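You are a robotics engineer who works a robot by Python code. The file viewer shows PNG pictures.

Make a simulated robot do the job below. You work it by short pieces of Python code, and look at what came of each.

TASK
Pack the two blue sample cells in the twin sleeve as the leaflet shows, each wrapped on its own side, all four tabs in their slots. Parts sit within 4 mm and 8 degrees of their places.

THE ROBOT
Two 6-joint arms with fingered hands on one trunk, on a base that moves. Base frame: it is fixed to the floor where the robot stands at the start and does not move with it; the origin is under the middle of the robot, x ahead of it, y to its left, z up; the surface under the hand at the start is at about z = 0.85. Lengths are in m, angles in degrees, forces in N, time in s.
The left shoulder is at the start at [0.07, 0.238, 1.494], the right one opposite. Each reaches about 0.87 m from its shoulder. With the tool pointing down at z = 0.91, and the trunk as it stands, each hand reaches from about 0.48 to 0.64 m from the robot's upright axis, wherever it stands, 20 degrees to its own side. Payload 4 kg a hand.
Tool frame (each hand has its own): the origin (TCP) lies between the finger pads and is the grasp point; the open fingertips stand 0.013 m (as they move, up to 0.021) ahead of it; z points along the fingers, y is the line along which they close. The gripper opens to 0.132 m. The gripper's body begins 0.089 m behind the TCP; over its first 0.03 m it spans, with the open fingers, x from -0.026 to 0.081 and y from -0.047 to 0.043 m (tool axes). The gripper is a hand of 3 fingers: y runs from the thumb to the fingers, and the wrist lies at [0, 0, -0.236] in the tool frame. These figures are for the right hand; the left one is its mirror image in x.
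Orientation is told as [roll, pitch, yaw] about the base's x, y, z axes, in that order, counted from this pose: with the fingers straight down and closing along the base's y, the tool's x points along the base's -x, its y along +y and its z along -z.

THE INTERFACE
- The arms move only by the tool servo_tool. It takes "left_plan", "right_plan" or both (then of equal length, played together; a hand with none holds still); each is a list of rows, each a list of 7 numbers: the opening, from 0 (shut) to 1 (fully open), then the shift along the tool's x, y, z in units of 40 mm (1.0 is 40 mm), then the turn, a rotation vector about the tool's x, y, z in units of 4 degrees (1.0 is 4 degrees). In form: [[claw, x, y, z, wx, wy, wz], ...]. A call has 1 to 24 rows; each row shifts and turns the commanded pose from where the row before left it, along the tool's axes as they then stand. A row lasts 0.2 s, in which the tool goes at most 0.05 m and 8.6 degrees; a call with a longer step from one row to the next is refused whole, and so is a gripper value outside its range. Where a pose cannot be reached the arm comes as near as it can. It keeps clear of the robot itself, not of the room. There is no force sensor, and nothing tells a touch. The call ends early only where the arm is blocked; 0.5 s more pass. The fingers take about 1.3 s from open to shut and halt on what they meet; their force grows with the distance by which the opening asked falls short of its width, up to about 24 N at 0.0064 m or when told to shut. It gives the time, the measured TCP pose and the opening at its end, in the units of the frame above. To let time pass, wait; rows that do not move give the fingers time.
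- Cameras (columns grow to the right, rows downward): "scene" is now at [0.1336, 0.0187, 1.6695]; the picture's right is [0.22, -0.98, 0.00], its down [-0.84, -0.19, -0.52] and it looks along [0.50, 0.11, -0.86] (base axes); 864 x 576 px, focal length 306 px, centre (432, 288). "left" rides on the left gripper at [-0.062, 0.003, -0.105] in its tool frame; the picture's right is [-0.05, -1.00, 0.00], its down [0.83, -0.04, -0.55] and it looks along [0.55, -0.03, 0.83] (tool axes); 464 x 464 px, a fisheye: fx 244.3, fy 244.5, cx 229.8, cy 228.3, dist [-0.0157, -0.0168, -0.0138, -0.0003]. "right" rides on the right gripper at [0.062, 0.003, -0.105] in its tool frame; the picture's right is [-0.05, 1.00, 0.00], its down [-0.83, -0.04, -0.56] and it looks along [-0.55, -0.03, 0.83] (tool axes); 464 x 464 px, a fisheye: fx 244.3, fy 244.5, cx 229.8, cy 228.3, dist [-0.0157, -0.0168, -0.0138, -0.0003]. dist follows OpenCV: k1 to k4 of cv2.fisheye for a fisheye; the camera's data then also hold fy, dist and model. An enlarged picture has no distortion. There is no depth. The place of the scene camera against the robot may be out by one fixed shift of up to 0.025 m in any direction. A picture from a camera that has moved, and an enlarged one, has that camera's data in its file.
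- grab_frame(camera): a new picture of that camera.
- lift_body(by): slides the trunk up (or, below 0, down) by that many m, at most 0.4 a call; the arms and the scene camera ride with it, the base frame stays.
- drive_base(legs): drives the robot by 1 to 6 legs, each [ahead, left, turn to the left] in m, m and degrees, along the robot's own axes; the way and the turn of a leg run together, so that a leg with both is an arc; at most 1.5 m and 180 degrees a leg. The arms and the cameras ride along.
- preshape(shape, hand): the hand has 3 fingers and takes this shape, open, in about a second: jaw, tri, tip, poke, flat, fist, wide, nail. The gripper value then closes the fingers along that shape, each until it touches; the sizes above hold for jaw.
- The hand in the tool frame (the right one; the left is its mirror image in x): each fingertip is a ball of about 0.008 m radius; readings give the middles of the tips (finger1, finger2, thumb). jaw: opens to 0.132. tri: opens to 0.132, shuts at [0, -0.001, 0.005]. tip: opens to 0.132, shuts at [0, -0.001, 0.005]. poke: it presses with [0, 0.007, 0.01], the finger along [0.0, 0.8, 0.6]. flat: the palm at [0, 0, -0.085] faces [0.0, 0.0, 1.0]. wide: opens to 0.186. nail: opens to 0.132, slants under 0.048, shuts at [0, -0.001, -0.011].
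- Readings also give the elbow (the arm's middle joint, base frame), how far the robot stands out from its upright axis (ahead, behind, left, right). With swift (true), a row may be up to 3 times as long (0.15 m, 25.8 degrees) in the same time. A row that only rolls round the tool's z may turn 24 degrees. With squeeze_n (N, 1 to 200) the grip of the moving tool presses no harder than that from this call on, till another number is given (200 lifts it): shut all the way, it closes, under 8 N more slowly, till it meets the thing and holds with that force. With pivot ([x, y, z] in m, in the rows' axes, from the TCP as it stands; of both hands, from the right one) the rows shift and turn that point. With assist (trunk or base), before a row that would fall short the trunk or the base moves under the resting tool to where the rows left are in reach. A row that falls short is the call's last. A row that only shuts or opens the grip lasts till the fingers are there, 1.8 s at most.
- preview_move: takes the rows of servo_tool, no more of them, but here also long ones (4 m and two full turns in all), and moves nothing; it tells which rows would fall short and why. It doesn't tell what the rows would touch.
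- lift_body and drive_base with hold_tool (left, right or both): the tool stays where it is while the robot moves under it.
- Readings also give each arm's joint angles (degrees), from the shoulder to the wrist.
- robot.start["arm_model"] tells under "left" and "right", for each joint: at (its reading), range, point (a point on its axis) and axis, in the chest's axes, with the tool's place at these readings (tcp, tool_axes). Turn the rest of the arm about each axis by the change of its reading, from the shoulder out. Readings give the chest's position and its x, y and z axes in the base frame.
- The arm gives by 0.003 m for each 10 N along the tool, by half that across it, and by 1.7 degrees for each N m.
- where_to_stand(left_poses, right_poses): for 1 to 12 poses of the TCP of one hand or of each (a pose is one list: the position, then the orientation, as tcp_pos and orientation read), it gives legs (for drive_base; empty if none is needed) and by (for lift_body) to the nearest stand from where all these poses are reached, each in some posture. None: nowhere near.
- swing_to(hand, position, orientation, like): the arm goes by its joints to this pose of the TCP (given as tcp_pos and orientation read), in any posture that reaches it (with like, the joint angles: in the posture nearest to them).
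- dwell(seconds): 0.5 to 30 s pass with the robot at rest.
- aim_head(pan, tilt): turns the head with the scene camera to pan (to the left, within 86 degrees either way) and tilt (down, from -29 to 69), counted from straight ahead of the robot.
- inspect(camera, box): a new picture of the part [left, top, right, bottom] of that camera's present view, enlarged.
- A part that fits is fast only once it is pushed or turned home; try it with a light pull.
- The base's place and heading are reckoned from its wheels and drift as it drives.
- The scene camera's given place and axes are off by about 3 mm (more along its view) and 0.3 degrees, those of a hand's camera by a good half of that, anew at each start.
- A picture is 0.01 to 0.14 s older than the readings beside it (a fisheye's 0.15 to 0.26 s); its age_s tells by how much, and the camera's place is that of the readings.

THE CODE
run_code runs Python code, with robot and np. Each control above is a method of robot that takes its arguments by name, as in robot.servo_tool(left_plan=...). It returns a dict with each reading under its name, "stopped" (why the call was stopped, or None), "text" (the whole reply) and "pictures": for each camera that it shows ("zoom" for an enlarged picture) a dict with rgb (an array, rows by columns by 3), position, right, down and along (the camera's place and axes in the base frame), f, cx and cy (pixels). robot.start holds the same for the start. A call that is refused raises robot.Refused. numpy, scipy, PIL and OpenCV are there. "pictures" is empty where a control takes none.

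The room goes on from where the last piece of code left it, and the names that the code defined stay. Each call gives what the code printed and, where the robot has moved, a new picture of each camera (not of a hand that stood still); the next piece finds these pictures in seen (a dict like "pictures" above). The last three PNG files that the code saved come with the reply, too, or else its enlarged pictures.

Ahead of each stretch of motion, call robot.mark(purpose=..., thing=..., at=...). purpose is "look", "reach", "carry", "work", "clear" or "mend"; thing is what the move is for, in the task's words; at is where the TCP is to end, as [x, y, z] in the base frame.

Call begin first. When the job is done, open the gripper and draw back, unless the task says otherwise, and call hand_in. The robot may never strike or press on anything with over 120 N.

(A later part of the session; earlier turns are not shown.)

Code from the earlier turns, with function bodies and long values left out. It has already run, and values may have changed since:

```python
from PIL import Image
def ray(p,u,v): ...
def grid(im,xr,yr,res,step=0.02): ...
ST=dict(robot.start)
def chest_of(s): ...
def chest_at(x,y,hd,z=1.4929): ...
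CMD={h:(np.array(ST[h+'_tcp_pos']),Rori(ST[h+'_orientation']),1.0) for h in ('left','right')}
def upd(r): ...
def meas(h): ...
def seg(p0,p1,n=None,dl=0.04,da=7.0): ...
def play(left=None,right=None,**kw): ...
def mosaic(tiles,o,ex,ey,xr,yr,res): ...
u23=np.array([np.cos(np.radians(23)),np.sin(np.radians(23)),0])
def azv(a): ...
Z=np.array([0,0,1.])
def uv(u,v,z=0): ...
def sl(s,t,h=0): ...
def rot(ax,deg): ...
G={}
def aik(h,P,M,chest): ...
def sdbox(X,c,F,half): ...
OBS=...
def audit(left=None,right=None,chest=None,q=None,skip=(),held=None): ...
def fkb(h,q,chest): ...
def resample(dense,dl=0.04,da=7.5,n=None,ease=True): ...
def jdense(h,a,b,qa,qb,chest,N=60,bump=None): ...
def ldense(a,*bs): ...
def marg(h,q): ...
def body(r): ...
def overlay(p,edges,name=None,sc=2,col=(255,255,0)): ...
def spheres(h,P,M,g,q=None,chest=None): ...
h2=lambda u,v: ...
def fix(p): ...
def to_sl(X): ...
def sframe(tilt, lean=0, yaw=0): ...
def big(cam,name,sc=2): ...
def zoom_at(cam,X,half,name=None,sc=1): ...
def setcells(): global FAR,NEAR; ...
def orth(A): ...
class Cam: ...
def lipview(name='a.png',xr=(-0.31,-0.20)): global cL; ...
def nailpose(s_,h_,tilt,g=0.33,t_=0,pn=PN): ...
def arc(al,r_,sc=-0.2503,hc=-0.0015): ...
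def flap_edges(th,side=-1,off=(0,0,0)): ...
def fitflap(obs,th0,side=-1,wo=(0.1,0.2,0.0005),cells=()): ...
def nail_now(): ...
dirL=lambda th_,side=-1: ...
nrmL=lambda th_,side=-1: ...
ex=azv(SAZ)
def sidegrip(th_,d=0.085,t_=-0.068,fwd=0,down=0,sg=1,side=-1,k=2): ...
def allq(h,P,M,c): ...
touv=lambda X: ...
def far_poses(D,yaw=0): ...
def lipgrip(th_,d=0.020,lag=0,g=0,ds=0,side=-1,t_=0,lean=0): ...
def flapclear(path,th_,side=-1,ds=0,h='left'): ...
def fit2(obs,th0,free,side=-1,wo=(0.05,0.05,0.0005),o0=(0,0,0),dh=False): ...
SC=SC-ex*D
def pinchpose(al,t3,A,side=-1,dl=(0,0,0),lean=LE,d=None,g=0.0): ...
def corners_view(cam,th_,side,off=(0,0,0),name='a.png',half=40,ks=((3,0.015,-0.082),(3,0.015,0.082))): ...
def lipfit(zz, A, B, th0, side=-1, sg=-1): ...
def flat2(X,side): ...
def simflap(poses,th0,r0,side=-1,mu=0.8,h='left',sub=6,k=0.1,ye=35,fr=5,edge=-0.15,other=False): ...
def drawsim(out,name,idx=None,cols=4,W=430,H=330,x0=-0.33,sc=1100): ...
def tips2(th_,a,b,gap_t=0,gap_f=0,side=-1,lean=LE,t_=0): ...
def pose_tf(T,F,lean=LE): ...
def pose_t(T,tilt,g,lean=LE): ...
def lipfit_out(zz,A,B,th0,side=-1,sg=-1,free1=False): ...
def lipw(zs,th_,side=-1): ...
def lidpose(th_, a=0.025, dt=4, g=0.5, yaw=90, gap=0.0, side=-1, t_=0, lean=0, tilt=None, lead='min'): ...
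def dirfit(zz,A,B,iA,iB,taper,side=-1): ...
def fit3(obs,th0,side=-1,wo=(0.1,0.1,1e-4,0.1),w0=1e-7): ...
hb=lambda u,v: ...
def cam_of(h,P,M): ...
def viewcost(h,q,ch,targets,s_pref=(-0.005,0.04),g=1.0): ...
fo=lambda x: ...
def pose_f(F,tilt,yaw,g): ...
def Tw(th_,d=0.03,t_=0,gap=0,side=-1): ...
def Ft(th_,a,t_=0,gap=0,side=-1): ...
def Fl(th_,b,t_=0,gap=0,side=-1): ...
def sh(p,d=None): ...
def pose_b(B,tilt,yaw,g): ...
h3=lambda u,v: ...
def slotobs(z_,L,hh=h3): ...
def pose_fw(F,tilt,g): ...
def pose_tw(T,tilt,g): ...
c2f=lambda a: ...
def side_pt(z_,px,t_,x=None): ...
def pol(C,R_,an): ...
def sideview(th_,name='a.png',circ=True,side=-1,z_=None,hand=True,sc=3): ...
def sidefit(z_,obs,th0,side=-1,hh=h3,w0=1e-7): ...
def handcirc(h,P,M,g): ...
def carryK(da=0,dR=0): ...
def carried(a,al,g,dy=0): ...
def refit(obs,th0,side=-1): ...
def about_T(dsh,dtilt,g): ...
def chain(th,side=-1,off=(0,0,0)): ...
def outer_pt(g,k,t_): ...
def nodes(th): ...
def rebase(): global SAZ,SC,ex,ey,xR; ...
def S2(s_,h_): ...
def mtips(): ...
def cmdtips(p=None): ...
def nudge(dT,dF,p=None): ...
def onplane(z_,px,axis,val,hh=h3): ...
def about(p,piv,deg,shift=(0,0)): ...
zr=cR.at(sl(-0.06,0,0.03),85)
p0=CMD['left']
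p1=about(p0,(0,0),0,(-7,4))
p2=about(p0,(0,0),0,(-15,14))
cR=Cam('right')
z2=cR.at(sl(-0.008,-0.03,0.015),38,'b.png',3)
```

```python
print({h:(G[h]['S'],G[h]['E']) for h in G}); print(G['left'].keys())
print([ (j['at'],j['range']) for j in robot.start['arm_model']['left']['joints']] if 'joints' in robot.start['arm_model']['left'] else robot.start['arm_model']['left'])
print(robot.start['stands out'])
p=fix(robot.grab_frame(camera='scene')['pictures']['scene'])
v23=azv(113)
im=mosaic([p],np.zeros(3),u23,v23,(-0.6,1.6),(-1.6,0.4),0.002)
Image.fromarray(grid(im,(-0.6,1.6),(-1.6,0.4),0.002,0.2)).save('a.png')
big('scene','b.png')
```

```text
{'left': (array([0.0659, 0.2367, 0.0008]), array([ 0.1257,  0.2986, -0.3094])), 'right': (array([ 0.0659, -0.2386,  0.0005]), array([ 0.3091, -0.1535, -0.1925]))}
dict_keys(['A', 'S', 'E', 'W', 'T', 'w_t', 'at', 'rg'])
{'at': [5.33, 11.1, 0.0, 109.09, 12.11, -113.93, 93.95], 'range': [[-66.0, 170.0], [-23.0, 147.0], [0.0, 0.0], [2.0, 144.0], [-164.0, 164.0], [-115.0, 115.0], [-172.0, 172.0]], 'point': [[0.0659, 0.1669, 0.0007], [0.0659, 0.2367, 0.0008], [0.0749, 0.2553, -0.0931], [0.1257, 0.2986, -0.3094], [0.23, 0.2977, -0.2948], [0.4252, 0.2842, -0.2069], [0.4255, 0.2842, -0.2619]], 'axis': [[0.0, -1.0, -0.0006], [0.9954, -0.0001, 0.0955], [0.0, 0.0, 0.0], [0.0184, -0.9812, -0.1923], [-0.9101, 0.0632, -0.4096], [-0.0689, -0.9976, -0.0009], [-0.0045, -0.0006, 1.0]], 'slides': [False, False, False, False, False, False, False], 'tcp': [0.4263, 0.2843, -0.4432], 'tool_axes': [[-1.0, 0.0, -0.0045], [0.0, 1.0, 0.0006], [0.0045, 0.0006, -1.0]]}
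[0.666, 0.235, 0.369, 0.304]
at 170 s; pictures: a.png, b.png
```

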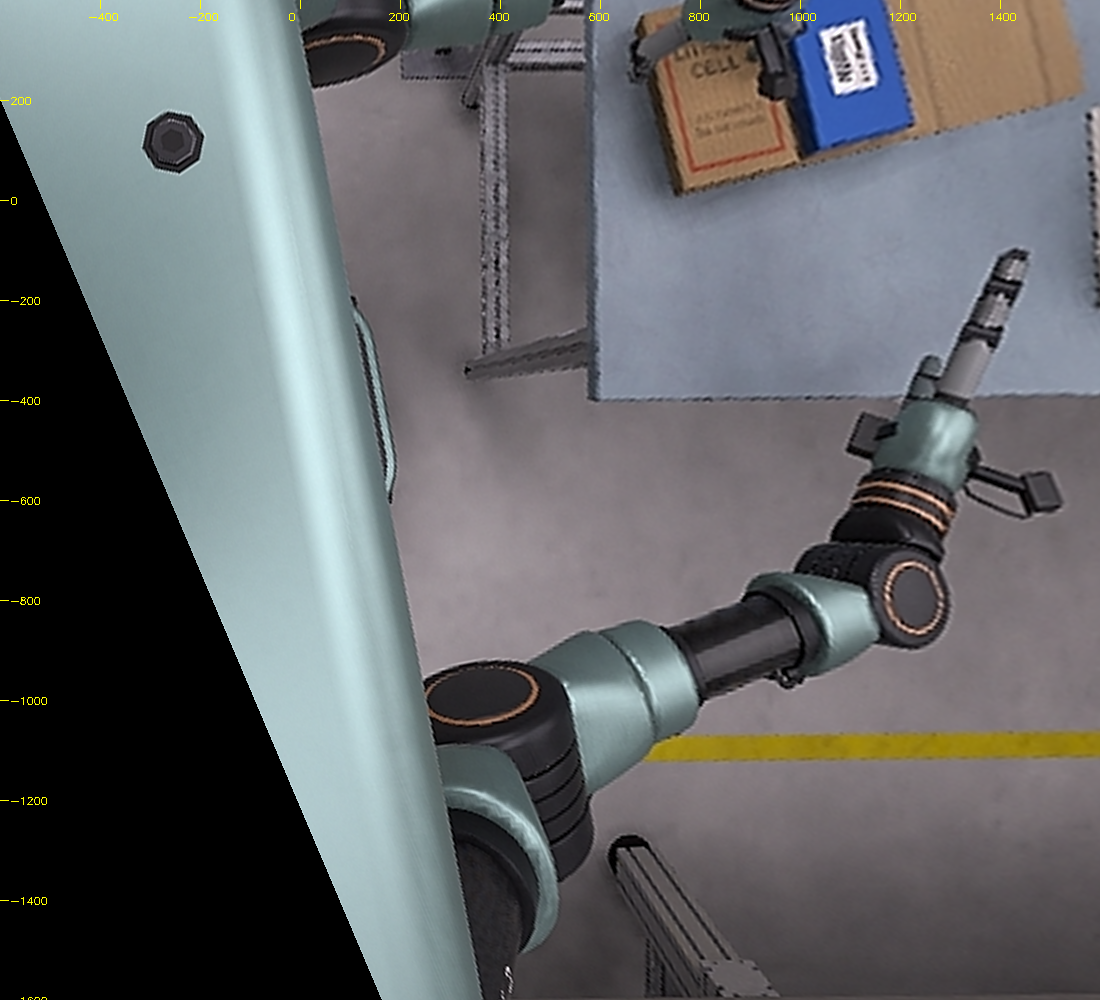

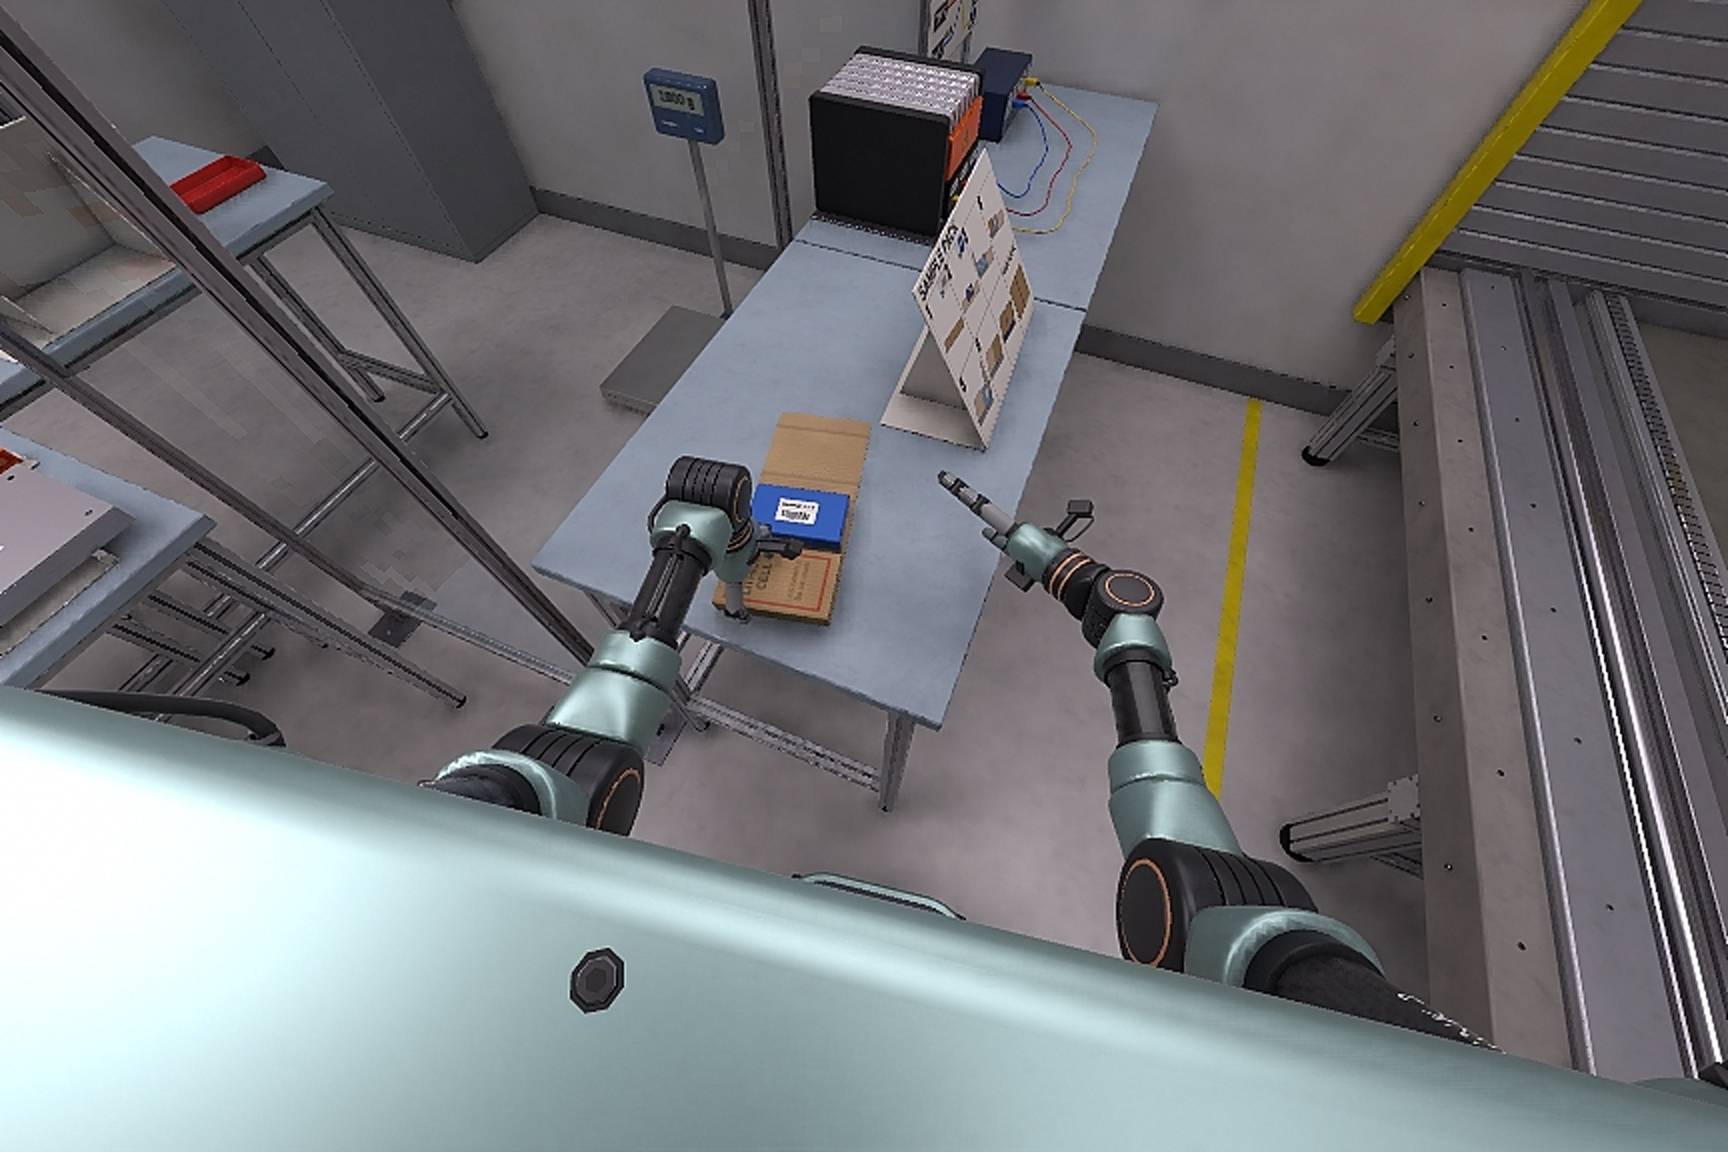

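```python
SC=SC+ex*0.0043; setcells()
def tp(s_,h_,tilt,g=0.33,t_=0): return (sl(s_,t_,h_),sframe(tilt),g)
KP=[tp(0.2705,-0.0036,-8),tp(0.2,0.108,-8),tp(0.25,0.045,5),tp(0.24,0.012,42,0.05),tp(0.24,0.02,-15),tp(0.05,0.09,-5),tp(0.218,0.066,-37,0.655),tp(0.113,0.049,-37,0.655),tp(0.077,0.04,-8,0.655),tp(-0.135,0.02,10,0.1),tp(0.02,0.02,10,0.1)]
def vmin(hd):
    a=np.radians(hd-23); pts=np.array([[0.24,0.13],[0.24,-0.13],[0.222,0.2],[0.222,-0.2],[0.19,0.235],[0.19,-0.235],[0,0.24],[0,-0.24],[-0.2,0.235],[-0.235,0.15]])
    return -0.40-(pts[:,0]*np.sin(a)+pts[:,1]*np.cos(a)).max()
def evalpose(h,p,ch,obs=('leaf','leafback','table')):
    b=(-99,None,None)
    for q in aik(h,p[0],p[1],ch):
        if q[5]>0: continue
        m=marg(h,q); X,r=spheres(h,*p,q,ch); sel=np.r_[0:7,25:len(X)]
        c=min((sdbox(X[sel],*OBS[k])-r[sel]).min() for k in obs)
        sc=min(m,c*400,(-q[5]-10))
        if sc>b[0]: b=(sc,q,c)
    return b
res=[]
for hd in range(15,100,10):
    for u_ in np.arange(0.25,0.80,0.05):
        v_=vmin(hd)-0.035; X=uv(u_,v_)
        for z_ in (1.30,1.38,1.475):
            ch=chest_at(X[0],X[1],hd,z_); e=[evalpose('left',p,ch) for p in KP]
            res.append((min(x[0] for x in e),min(x[0] for x in e[:9]),hd,round(u_,2),round(v_,3),z_,[round(x[0]) for x in e]))
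for r in sorted(res,key=lambda r:-r[0])[:14]: print(np.round(r[0],1),r[2:])
print()
for r in sorted(res,key=lambda r:-r[1])[:10]: print(np.round(r[1],1),r[2:])
```

```text
-99 (15, np.float64(0.25), np.float64(-0.696), 1.3, [-99, -99, 32, -99, 4, -99, -99, -2, -99, -99, -99])
-99 (15, np.float64(0.25), np.float64(-0.696), 1.38, [-99, 29, 23, -5, -99, -99, -99, 4, -99, -99, -99])
-99 (15, np.float64(0.25), np.float64(-0.696), 1.475, [-99, 16, -99, 8, -99, -99, -99, -99, 30, -13, 9])
-99 (15, np.float64(0.3), np.float64(-0.696), 1.3, [18, -99, -99, -99, 19, -99, -99, 9, -99, -99, -99])
-99 (15, np.float64(0.3), np.float64(-0.696), 1.38, [-99, -99, 31, -2, 4, -99, -99, 9, -99, -99, -99])
-99 (15, np.float64(0.3), np.float64(-0.696), 1.475, [-99, 26, 15, 4, -99, -99, -99, -99, 25, -15, 0])
-99 (15, np.float64(0.35), np.float64(-0.696), 1.3, [22, -99, -99, -99, 27, -99, -3, -99, -99, -99, -99])
-99 (15, np.float64(0.35), np.float64(-0.696), 1.38, [15, -99, -99, -5, 19, -99, -99, 17, -99, -99, -99])
-99 (15, np.float64(0.35), np.float64(-0.696), 1.475, [-99, 32, 23, -2, -99, -99, -99, 2, 10, -16, -7])
-99 (15, np.float64(0.4), np.float64(-0.696), 1.3, [-99, -99, -99, -99, -99, -99, 6, -99, -99, -99, -99])
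-99 (15, np.float64(0.4), np.float64(-0.696), 1.38, [22, -99, -99, -18, 27, -99, 8, 22, -99, -45, -99])
-99 (15, np.float64(0.4), np.float64(-0.696), 1.475, [-99, -99, 29, -6, 4, -99, -99, 15, -3, -16, -11])
-99 (15, np.float64(0.45), np.float64(-0.696), 1.3, [-99, -99, -99, -99, -99, -99, -99, -99, -99, -67, -99])
-99 (15, np.float64(0.45), np.float64(-0.696), 1.38, [22, -99, -99, -22, 15, -99, 15, -99, -99, -39, -99])

1.2 (65, np.float64(0.65), np.float64(-0.737), 1.38, [7, 6, 25, 22, 9, 35, 2, 1, 27, -99, -99])
-6.0 (75, np.float64(0.75), np.float64(-0.733), 1.38, [1, 6, 24, 22, 2, 33, -6, 5, 24, -99, 40])
-7.9 (75, np.float64(0.65), np.float64(-0.733), 1.3, [8, -7, 11, 22, 8, 7, -2, -8, 5, -99, 40])
-8.8 (75, np.float64(0.7), np.float64(-0.733), 1.3, [8, -7, 11, 22, 5, 21, -6, -9, 11, -99, -99])
-10.6 (85, np.float64(0.75), np.float64(-0.725), 1.3, [3, -6, 10, 22, 2, 4, -11, -4, 5, -99, 36])
-99 (15, np.float64(0.25), np.float64(-0.696), 1.3, [-99, -99, 32, -99, 4, -99, -99, -2, -99, -99, -99])
-99 (15, np.float64(0.25), np.float64(-0.696), 1.38, [-99, 29, 23, -5, -99, -99, -99, 4, -99, -99, -99])
-99 (15, np.float64(0.25), np.float64(-0.696), 1.475, [-99, 16, -99, 8, -99, -99, -99, -99, 30, -13, 9])
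-99 (15, np.float64(0.3), np.float64(-0.696), 1.3, [18, -99, -99, -99, 19, -99, -99, 9, -99, -99, -99])
-99 (15, np.float64(0.3), np.float64(-0.696), 1.38, [-99, -99, 31, -2, 4, -99, -99, 9, -99, -99, -99])
at 170 s; pictures: none, as the robot has not moved
```

```python
X=uv(0.45,-0.72); ch=chest_at(X[0],X[1],35,1.38)
for p in KP:
    print([ (q.round().astype(int).tolist(),round(marg('left',q))) for q in aik('left',p[0],p[1],ch)])
```

```text
[([23, 41, 0, 45, 35, -85, -26], 18), ([23, 41, 0, 45, -145, 85, 154], 18)]
[([-11, 71, 0, 82, 72, -85, -6], 30), ([-11, 71, 0, 82, -108, 85, 174], -2)]
[([-5, 59, 0, 75, 62, -73, -12], 38), ([-5, 59, 0, 75, -118, 73, 168], 4)]
[([-38, 65, 0, 80, 119, -10, -53], 28), ([-38, 65, 0, 80, -61, 10, 127], 28)]
[([20, 43, 0, 51, 34, -95, -24], 20), ([20, 43, 0, 51, -146, 95, 156], 16)]
[]
[([46, 37, 0, 19, 5, -104, -34], -1), ([46, 37, 0, 19, -175, 104, 146], -11), ([56, 36, 0, 3, -1, -96, -35], -12), ([56, 36, 0, 3, 179, 96, 145], -15)]
[([7, 48, 0, 62, 37, -113, -21], 2), ([7, 48, 0, 62, -143, 113, 159], 2)]
[]
[]
[]
at 170 s; pictures: none, as the robot has not moved
```

```python
def tp(s_,h_,tilt,g=0.33,t_=0,lean=0,yaw=0):
    M=sframe(tilt,0,yaw); return (sl(s_,t_,h_),rot(M[:,1],lean)@M,g)
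print(to_sl(tp(0,0,0,lean=10)[0]-tp(0,0,0,lean=10)[1][:,2]*0.236))
def KPs(ln): return [tp(0.2705,-0.0036,-8),tp(0.2,0.108,-8),tp(0.25,0.045,5),tp(0.24,0.012,42,0.05),tp(0.24,0.02,-12),tp(0.06,0.09,-5),tp(0.21,0.066,-33,0.655,-0.02,ln),tp(0.113,0.049,-35,0.655,-0.02,ln),tp(0.077,0.04,-8,0.655,-0.02,ln)]
res=[]
for hd in range(50,100,5):
    for u_ in np.arange(0.5,0.85,0.025):
        v_=vmin(hd)-0.025; X=uv(u_,v_)
        for z_ in (1.32,1.35,1.38,1.41,1.44):
            ch=chest_at(X[0],X[1],hd,z_); e=[evalpose('left',p,ch) for p in KPs(0)]
            res.append((min(x[0] for x in e),hd,round(u_,3),round(v_,3),z_,e))
for r in sorted(res,key=lambda r:-r[0])[:12]: print(np.round(r[0],1),[float(x) for x in r[1:5]],[round(x[0]) for x in r[5]],[round(x[2]*1000) for x in r[5]])
r=sorted(res,key=lambda r:-r[0])[0]
for x in r[5]: print(x[1].round())
```

```text
[ -0.     -40.981  232.4146]
3.4 [55.0, 0.6, -0.725, 1.44] [10, 18, 33, 22, 17, 18, 3, 7, 40] [25, 80, 83, 54, 43, 173, 9, 53, 121]
3.4 [55.0, 0.575, -0.725, 1.44] [3, 16, 32, 22, 16, 35, 5, 7, 36] [26, 80, 83, 54, 44, 173, 12, 53, 121]
2.3 [60.0, 0.575, -0.727, 1.41] [5, 9, 29, 22, 16, 34, 3, 2, 26] [25, 80, 82, 54, 41, 173, 8, 52, 121]
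2.1 [60.0, 0.625, -0.727, 1.44] [7, 16, 32, 22, 15, 40, 2, 8, 35] [20, 80, 81, 54, 37, 173, 5, 49, 121]
1.5 [55.0, 0.55, -0.725, 1.41] [8, 11, 31, 22, 18, 37, 4, 2, 30] [29, 80, 83, 54, 46, 173, 10, 56, 121]
1.4 [50.0, 0.5, -0.721, 1.41] [2, 12, 32, 22, 15, 32, 6, 1, 31] [34, 80, 83, 54, 52, 173, 17, 59, 121]
1.3 [65.0, 0.65, -0.727, 1.44] [4, 14, 31, 22, 13, 37, 1, 9, 31] [17, 80, 76, 54, 32, 173, 3, 46, 121]
1.1 [60.0, 0.6, -0.727, 1.41] [9, 10, 30, 22, 16, 42, 1, 2, 30] [24, 80, 82, 54, 40, 173, 3, 52, 121]
0.8 [60.0, 0.65, -0.727, 1.44] [7, 18, 32, 22, 14, 30, 1, 8, 39] [19, 80, 81, 54, 36, 173, 2, 49, 121]
0.4 [65.0, 0.6, -0.727, 1.41] [0, 8, 28, 22, 14, 26, 3, 3, 22] [22, 80, 78, 54, 36, 173, 6, 49, 121]
-0.1 [70.0, 0.6, -0.724, 1.38] [1, 4, 23, 22, 14, 14, 1, 0, 13] [22, 80, 75, 54, 34, 173, 4, 48, 121]
-0.2 [65.0, 0.625, -0.727, 1.41] [8, 9, 28, 22, 14, 32, 0, 3, 25] [19, 80, 78, 54, 34, 173, 0, 48, 121]
[ 31.  26.   0.  35.  18. -77. -40.]
[  8.  44.   0.  79.  40. -97. -26.]
[  9.  39.   0.  68.  41. -78. -32.]
[-12.  44.   0.  65.  97. -35. -71.]
[ 24.  29.   0.  48.  20. -87. -37.]
[-48.  88.   0.  93.  84. -47. -13.]
[  32.   24.    0.   43.    2. -105.  -37.]
[  13.   32.    0.   62.   13. -108.  -34.]
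[-21.  56.   0.  86.  54. -75. -21.]
at 170 s; pictures: none, as the robot has not moved
```

```python
p=fix(robot.grab_frame(camera='scene')['pictures']['scene']); ch0=chest_of(ST)
camL=ch0[1].T@(np.array(p['position'])-ch0[0]); print('cam in chest',camL)
for px in ((0,343),(200,392),(400,452),(600,520),(750,572)):
    d=ch0[1].T@ray(p,*px); print(px,(d/-d[2]).round(3))
# rail leg height
o=np.array(p['position']); d=ray(p,1290/2,845/2); foot=o+d*(0-o[2])/d[2]; print('foot',touv(foot))
d=ray(p,1400/2,800/2); k=np.linalg.norm((foot-o)[:2])/np.linalg.norm(d[:2]); print('leg top',touv(o+d*k),(o+d*k)[2])
for hh in (0.5,0.7,0.9):
    print(hh,[touv(o+ray(p,*px)*(hh-o[2])/ray(p,*px)[2]) for px in ((1397/2,320/2),(1405/2,550/2),(1428/2,930/2))])
for hd,u_,z_ in ((55,0.575,1.44),(60,0.6,1.425),(60,0.575,1.41),(65,0.625,1.42),(70,0.625,1.40)):
    X=uv(u_,vmin(hd)-0.025); ch=chest_at(X[0],X[1],hd,z_); c=ch[0]+ch[1]@camL
    out=[]
    for T,kp in ((sl(0.006,-0.082,0),8),(sl(0.11,-0.082,0.02),8),(sl(0.26,-0.082,0.02),3),(sl(0.28,-0.082,0.0),0)):
        d=ch[1].T@(T-c); P=KPs(0)[kp]; e=evalpose('left',P,ch); Xs,rs=spheres('left',*P,e[1],ch)
        dd=(T-c)/np.linalg.norm(T-c); cl=(np.linalg.norm(np.cross(Xs-c,dd),axis=1)-rs).min()
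        out.append(((d/-d[2])[:2].round(2).tolist(),round(cl,3)))
    print(hd,u_,z_,to_sl(c).round(),out,[round(evalpose('left',P,ch)[0]) for P in KPs(0)])
```

```text
cam in chest [0.1176 0.0098 0.1619]
(0, 343) [ 0.05   1.539 -1.   ]
(200, 392) [ 0.055  0.767 -1.   ]
(400, 452) [ 0.031  0.102 -1.   ]
(600, 520) [-0.006 -0.452 -1.   ]
(750, 572) [-0.031 -0.805 -1.   ]
foot (0.645, -1.297)
leg top (0.67, -1.278) 0.3895608183771382
0.5 [(2.076, -1.23), (1.204, -1.226), (0.412, -1.238)]
0.7 [(1.718, -1.086), (0.999, -1.083), (0.347, -1.092)]
0.9 [(1.359, -0.941), (0.794, -0.939), (0.281, -0.946)]
55 0.575 1.44 [  68. -583.  750.] [([0.13, 0.66], np.float64(0.063)), ([0.27, 0.63], np.float64(0.04)), ([0.47, 0.57], np.float64(0.05)), ([0.48, 0.55], np.float64(0.044))] [3, 16, 32, 22, 16, 35, 5, 7, 36]
60 0.6 1.425 [  88. -581.  735.] [([0.17, 0.67], np.float64(0.067)), ([0.31, 0.63], np.float64(0.04)), ([0.5, 0.55], np.float64(0.049)), ([0.51, 0.52], np.float64(0.043))] [7, 12, 32, 22, 16, 40, 2, 5, 30]
60 0.575 1.41 [  63. -575.  720.] [([0.2, 0.66], np.float64(0.069)), ([0.34, 0.62], np.float64(0.04)), ([0.54, 0.54], np.float64(0.05)), ([0.55, 0.51], np.float64(0.043))] [5, 9, 29, 22, 16, 34, 3, 2, 26]
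65 0.625 1.42 [ 107. -578.  730.] [([0.2, 0.66], np.float64(0.069)), ([0.34, 0.61], np.float64(0.041)), ([0.52, 0.51], np.float64(0.049)), ([0.53, 0.49], np.float64(0.044))] [6, 10, 30, 22, 14, 32, 1, 5, 26]
70 0.625 1.4 [ 101. -567.  710.] [([0.26, 0.64], np.float64(0.069)), ([0.4, 0.58], np.float64(0.04)), ([0.58, 0.46], np.float64(0.049)), ([0.59, 0.43], np.float64(0.043))] [3, 7, 26, 22, 13, 20, 1, 3, 18]
at 170 s; pictures: none, as the robot has not moved
```

```python
def boxedges(o):
    c,F,hf=o; E=[]
    for ax in range(3):
        a,b=[i for i in range(3) if i!=ax]
        for sa in(-1,1):
            for sb in(-1,1):
                m=c+F[:,a]*hf[a]*sa+F[:,b]*hf[b]*sb; E.append((m-F[:,ax]*hf[ax],m+F[:,ax]*hf[ax]))
    return E
z=zoom_at('scene',uv(0.65,-0.2,0.9),150)
E=boxedges(OBS['leaf'])+boxedges(OBS['leafbase'])+[(uv(0.303,-0.4,0.849),uv(0.303,0.246,0.849)),(uv(0.303,-0.4,0.849),uv(1.3,-0.4,0.849))]+flap_edges([0,0,0],1)+flap_edges([77,103,77],-1)
overlay(z,E,'a.png',2);
```

```text
at 170 s; pictures: a.png
```

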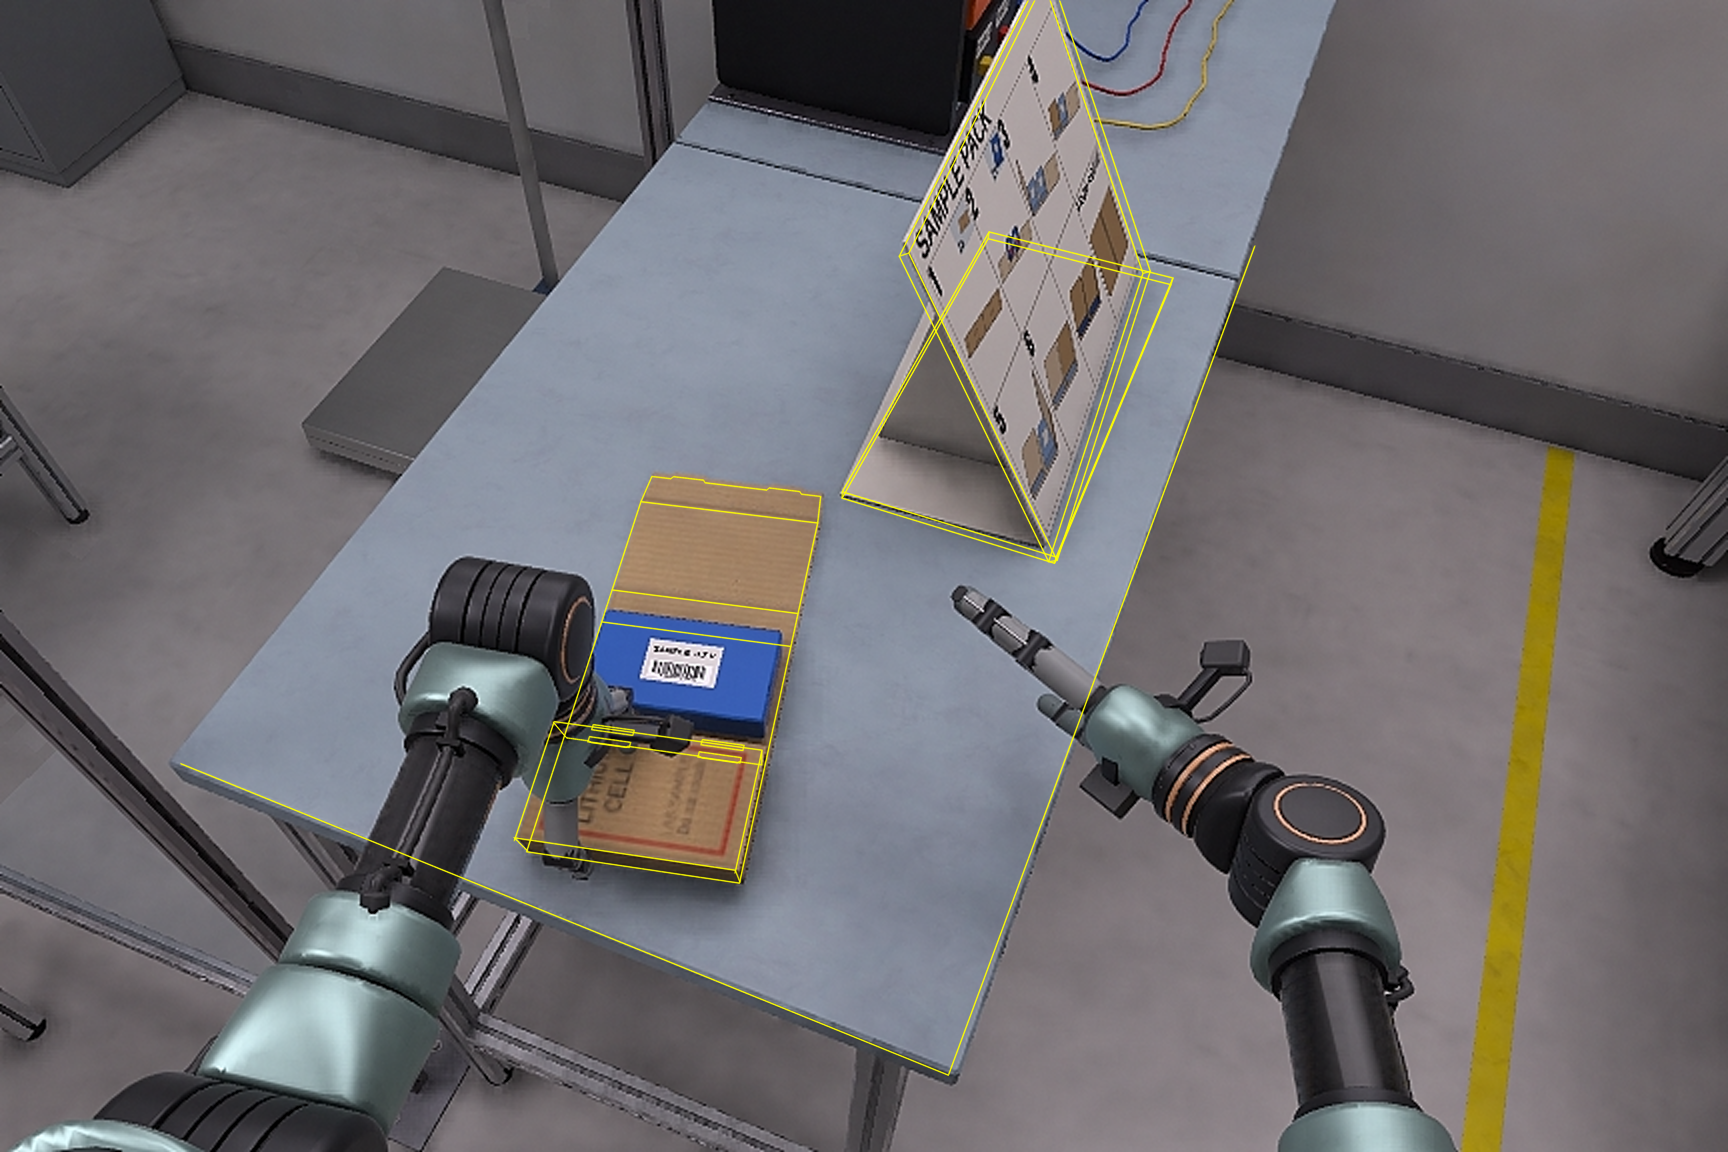

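```python
HD=57.5; UB=0.585; VB=vmin(HD)-0.03; XB=uv(UB,VB); CZ=1.43
chF=chest_at(XB[0],XB[1],HD,CZ); ch0=chest_of(ST); chFh=chest_at(XB[0],XB[1],HD,ch0[0][2])
def xfer(p,a,b): return (b[0]+b[1]@(a[1].T@(p[0]-a[0])),b[1]@a[1].T@p[1],p[2])
pre=tp(0.205,0.10,-5,0.655)
preL=xfer(pre,chF,ch0); qL=evalpose('left',pre,chF); print(VB,qL, touv(preL[0]),preL[0])
qR=np.array([-5,0,0,95,35,-50,51.]); PR,MR=fkb('right',qR,ch0); preR=(PR,MR,CMD['right'][2]); print(ch0[1].T@(PR-ch0[0]),marg('right',qR))
WP=[(-0.077,-0.439,33.3),(0.14,-0.74,42),(UB,VB,HD)]
for a,b in zip(WP[:-1],WP[1:]):
    for f in np.linspace(0,1,6):
        w=np.array(a)+(np.array(b)-np.array(a))*f; X=uv(w[0],w[1]); ch=chest_at(X[0],X[1],w[2],ch0[0][2])
        o=[]
        for h,p,q in (('left',preL,qL[1]),('right',preR,qR)):
            Xs,rs=spheres(h,*xfer(p,ch0,ch),q,ch); o.append({k:round(float((sdbox(Xs,*OBS[k])-rs).min()),2) for k in ('leaf','glass','table')}); o.append(round(float((Xs@v23-rs).min()),2))
        print(w.round(2),round(np.hypot(max(0,0.297-w[0]),max(0,-0.405-w[1])),3),o)
up=(CMD['left'][0]+Z*0.035,CMD['left'][1],0.655)
dl=ldense(CMD['left'],up)+jdense('left',up,preL,np.array(ST['left_joint angles']),qL[1],ch0)[1:]
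dr=jdense('right',CMD['right'],preR,np.array(ST['right_joint angles']),qR,ch0)
rl=resample(dl); rr=resample(dr); n=max(len(rl),len(rr)); rl=resample(dl,n=n); rr=resample(dr,n=n)
audit(left=rl,right=rr)
```

```text
-0.731286839341892 (np.float64(17.77050659899774), array([ 14.4575,  38.4788,   0.    ,  75.2113,  34.5962, -97.2295,
       -30.1965]), np.float64(0.08287936867799303)) (0.273, 0.143) [0.1958 0.2382 0.9962]
[ 0.5365 -0.1346 -0.4983] 27.599999999999998
[-0.08 -0.44 33.3 ] 0.376 [{'leaf': 0.51, 'glass': 0.06, 'table': 0.13}, -0.26, {'leaf': 0.32, 'glass': 0.68, 'table': 0.13}, -0.73]
[-0.03 -0.5  35.04] 0.344 [{'leaf': 0.47, 'glass': 0.11, 'table': 0.13}, -0.32, {'leaf': 0.32, 'glass': 0.72, 'table': 0.14}, -0.78]
[ 0.01 -0.56 36.78] 0.326 [{'leaf': 0.42, 'glass': 0.16, 'table': 0.13}, -0.38, {'leaf': 0.32, 'glass': 0.77, 'table': 0.16}, -0.84]
[ 0.05 -0.62 38.52] 0.325 [{'leaf': 0.38, 'glass': 0.21, 'table': 0.13}, -0.44, {'leaf': 0.32, 'glass': 0.81, 'table': 0.19}, -0.9]
[ 0.1  -0.68 40.26] 0.34 [{'leaf': 0.34, 'glass': 0.26, 'table': 0.13}, -0.5, {'leaf': 0.33, 'glass': 0.86, 'table': 0.23}, -0.95]
[ 0.14 -0.74 42.  ] 0.37 [{'leaf': 0.3, 'glass': 0.31, 'table': 0.13}, -0.56, {'leaf': 0.35, 'glass': 0.9, 'table': 0.27}, -1.01]
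[ 0.14 -0.74 42.  ] 0.37 [{'leaf': 0.3, 'glass': 0.31, 'table': 0.13}, -0.56, {'leaf': 0.35, 'glass': 0.9, 'table': 0.27}, -1.01]
[ 0.23 -0.74 45.1 ] 0.34 [{'leaf': 0.25, 'glass': 0.29, 'table': 0.13}, -0.56, {'leaf': 0.3, 'glass': 0.88, 'table': 0.24}, -1.0]
[ 0.32 -0.74 48.2 ] 0.332 [{'leaf': 0.21, 'glass': 0.28, 'table': 0.13}, -0.56, {'leaf': 0.27, 'glass': 0.85, 'table': 0.22}, -0.99]
[ 0.41 -0.73 51.3 ] 0.33 [{'leaf': 0.16, 'glass': 0.27, 'table': 0.13}, -0.56, {'leaf': 0.25, 'glass': 0.82, 'table': 0.2}, -0.98]
[ 0.5  -0.73 54.4 ] 0.328 [{'leaf': 0.11, 'glass': 0.26, 'table': 0.13}, -0.56, {'leaf': 0.23, 'glass': 0.79, 'table': 0.18}, -0.97]
[ 0.58 -0.73 57.5 ] 0.326 [{'leaf': 0.07, 'glass': 0.25, 'table': 0.13}, -0.56, {'leaf': 0.21, 'glass': 0.76, 'table': 0.16}, -0.95]
left 9 rows; unreachable 0 margin 17.8 maxstep 5.0 end q [ 14.  38.   0.  75.  35. -97. -30.]
  clear {'table': 0.053, 'glass': 0.06, 'leaf': 0.347, 'leafback': 0.379, 'leafbase': 0.342, 'cellN': 0.035, 'cellF': 0.057}
right 9 rows; unreachable 0 margin 11.8 maxstep 6.0 end q [ -5.   0.   0.  95.  35. -50.  51.]
  clear {'table': 0.07, 'glass': 0.579, 'leaf': 0.206, 'leafback': 0.269, 'leafbase': 0.216, 'cellN': 0.207, 'cellF': 0.214}
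  arm-arm 0.173 at row 0
at 170 s; pictures: none, as the robot has not moved
```

```python
robot.mark(purpose='reach',thing='far flap of the twin sleeve',at=list(map(float,pre[0])))
play(left=rl,right=rr)
def leg(a,b):
    th=np.radians(b[2]-a[2]); d=rot(Z,-a[2])[:2,:2]@(np.array(b[:2])-np.array(a[:2]))
    if abs(th)>1e-3: d=np.linalg.solve(np.array([[np.sin(th),np.cos(th)-1],[1-np.cos(th),np.sin(th)]])/th,d)
    return [float(d[0]),float(d[1]),float(np.degrees(th))]
A_=ST['robot x, y, heading']; B_=[*uv(0.14,-0.745)[:2],42]; C_=[*XB[:2],HD]
legs=[leg(A_,B_),leg(B_,C_)]; print(legs)
body(robot.drive_base(legs=legs))
print(ST['text'][:600])
```

```text
left at [0.1928 0.236  0.9951] err mm [-3.  -2.2 -1.1] deg [0.1 0.1 0.3] grip 0.0851 t 172.6
right at [ 0.6257 -0.2533  0.9757] err mm [1.  0.  0.3] deg [-0.1 -0.  -0.1] grip 0.1316 t 172.6
[[0.13248499297863858, -0.35161051943822924, 8.700000000000003], [0.4047810915111013, -0.18862289331112525, 15.5]]
[0.8272, -0.4407, 56.7] [0.83, -0.4408, 1.4759] [0.647, 0.2111, 0.997] [1.2389, -0.0658, 0.9778]
clock: 177.5
left_tcp_pos: [0.647, 0.2111, 0.997]
left_orientation: [-5.1, 0.1, -53.9]
left_grip_width: 0.0851
left_shape: jaw
left_fingertips: [[-0.0122, 0.0513, 0.0048], [0.012, 0.0509, 0.0062], [-0.0002, -0.053, 0.0042]]
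left_joint angles: [12.6, 39.4, 0.0, 77.6, 35.7, -97.3, -28.6]
left_elbow: [0.5465, -0.0716, 1.2428]
right_tcp_pos: [1.2389, -0.0658, 0.9778]
right_orientation: [-10.0, 50.3, -102.1]
right_grip_width: 0.1316
right_shape: nail
right_fingertips: [[0.0125, 0.0743, 0.0046], [-0.0116, 0.0744, 0.0044], [0.0004, -0.075, 0.004]]
right_joint angles: [-5.4, 0.5, 0.0, 95.7, 35.2, -50.
at 178 s; pictures: scene, right, left
```

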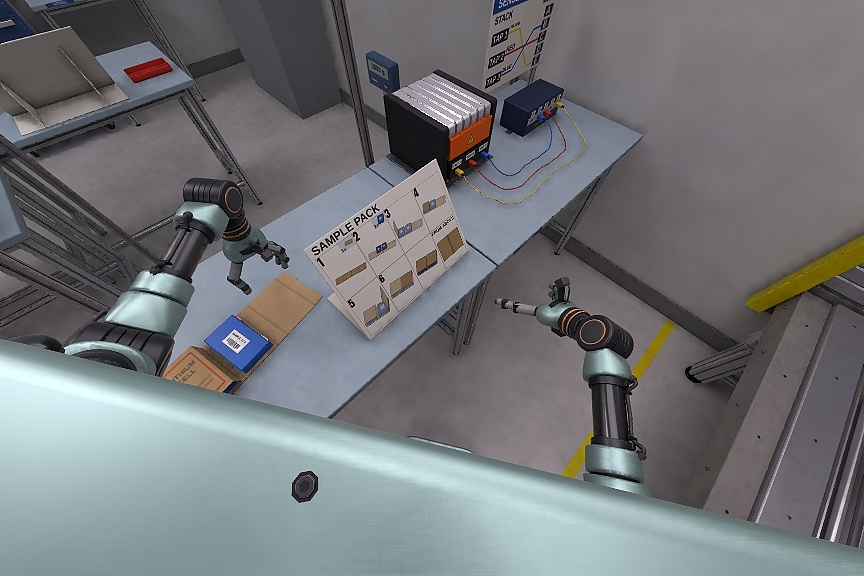

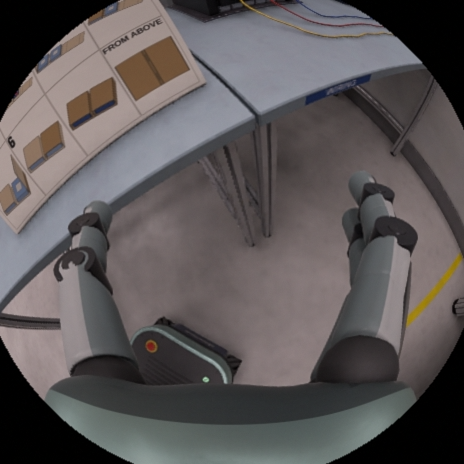

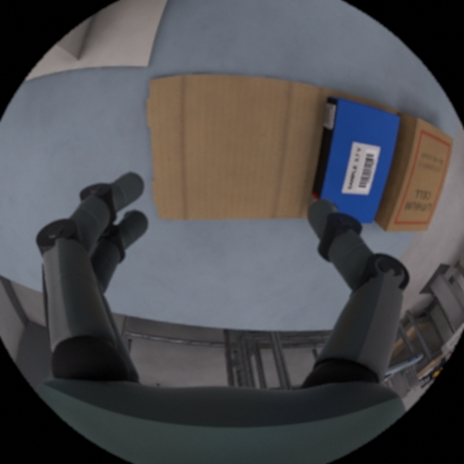

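```python
body(robot.lift_body(by=-0.045))
upd(robot.preshape(shape='nail',hand='left')); CMD['left']=(*meas('left'),1.0); print(ST['left_fingertips'],ST['left_grip_width'])
cL=Cam('left')
zl=cL.at(sl(0.2,0,0),150); overlay(zl,flap_edges([0,0,0],1),'a.png',3)
zs=zoom_at('scene',sl(0.1,-0.0,0.0),75); overlay(zs,flap_edges([0,0,0],1)+flap_edges([77,103,77],-1),'b.png',2);
```

```text
[0.8275, -0.4406, 56.7] [0.8318, -0.4388, 1.432] [0.6489, 0.211, 0.9508] [1.2406, -0.0662, 0.932]
[[-0.0117, 0.0745, 0.0046], [0.0117, 0.0745, 0.0049], [-0.0002, -0.0754, 0.0041]] 0.1311
at 180 s; pictures: scene, right, left, a.png, b.png
```

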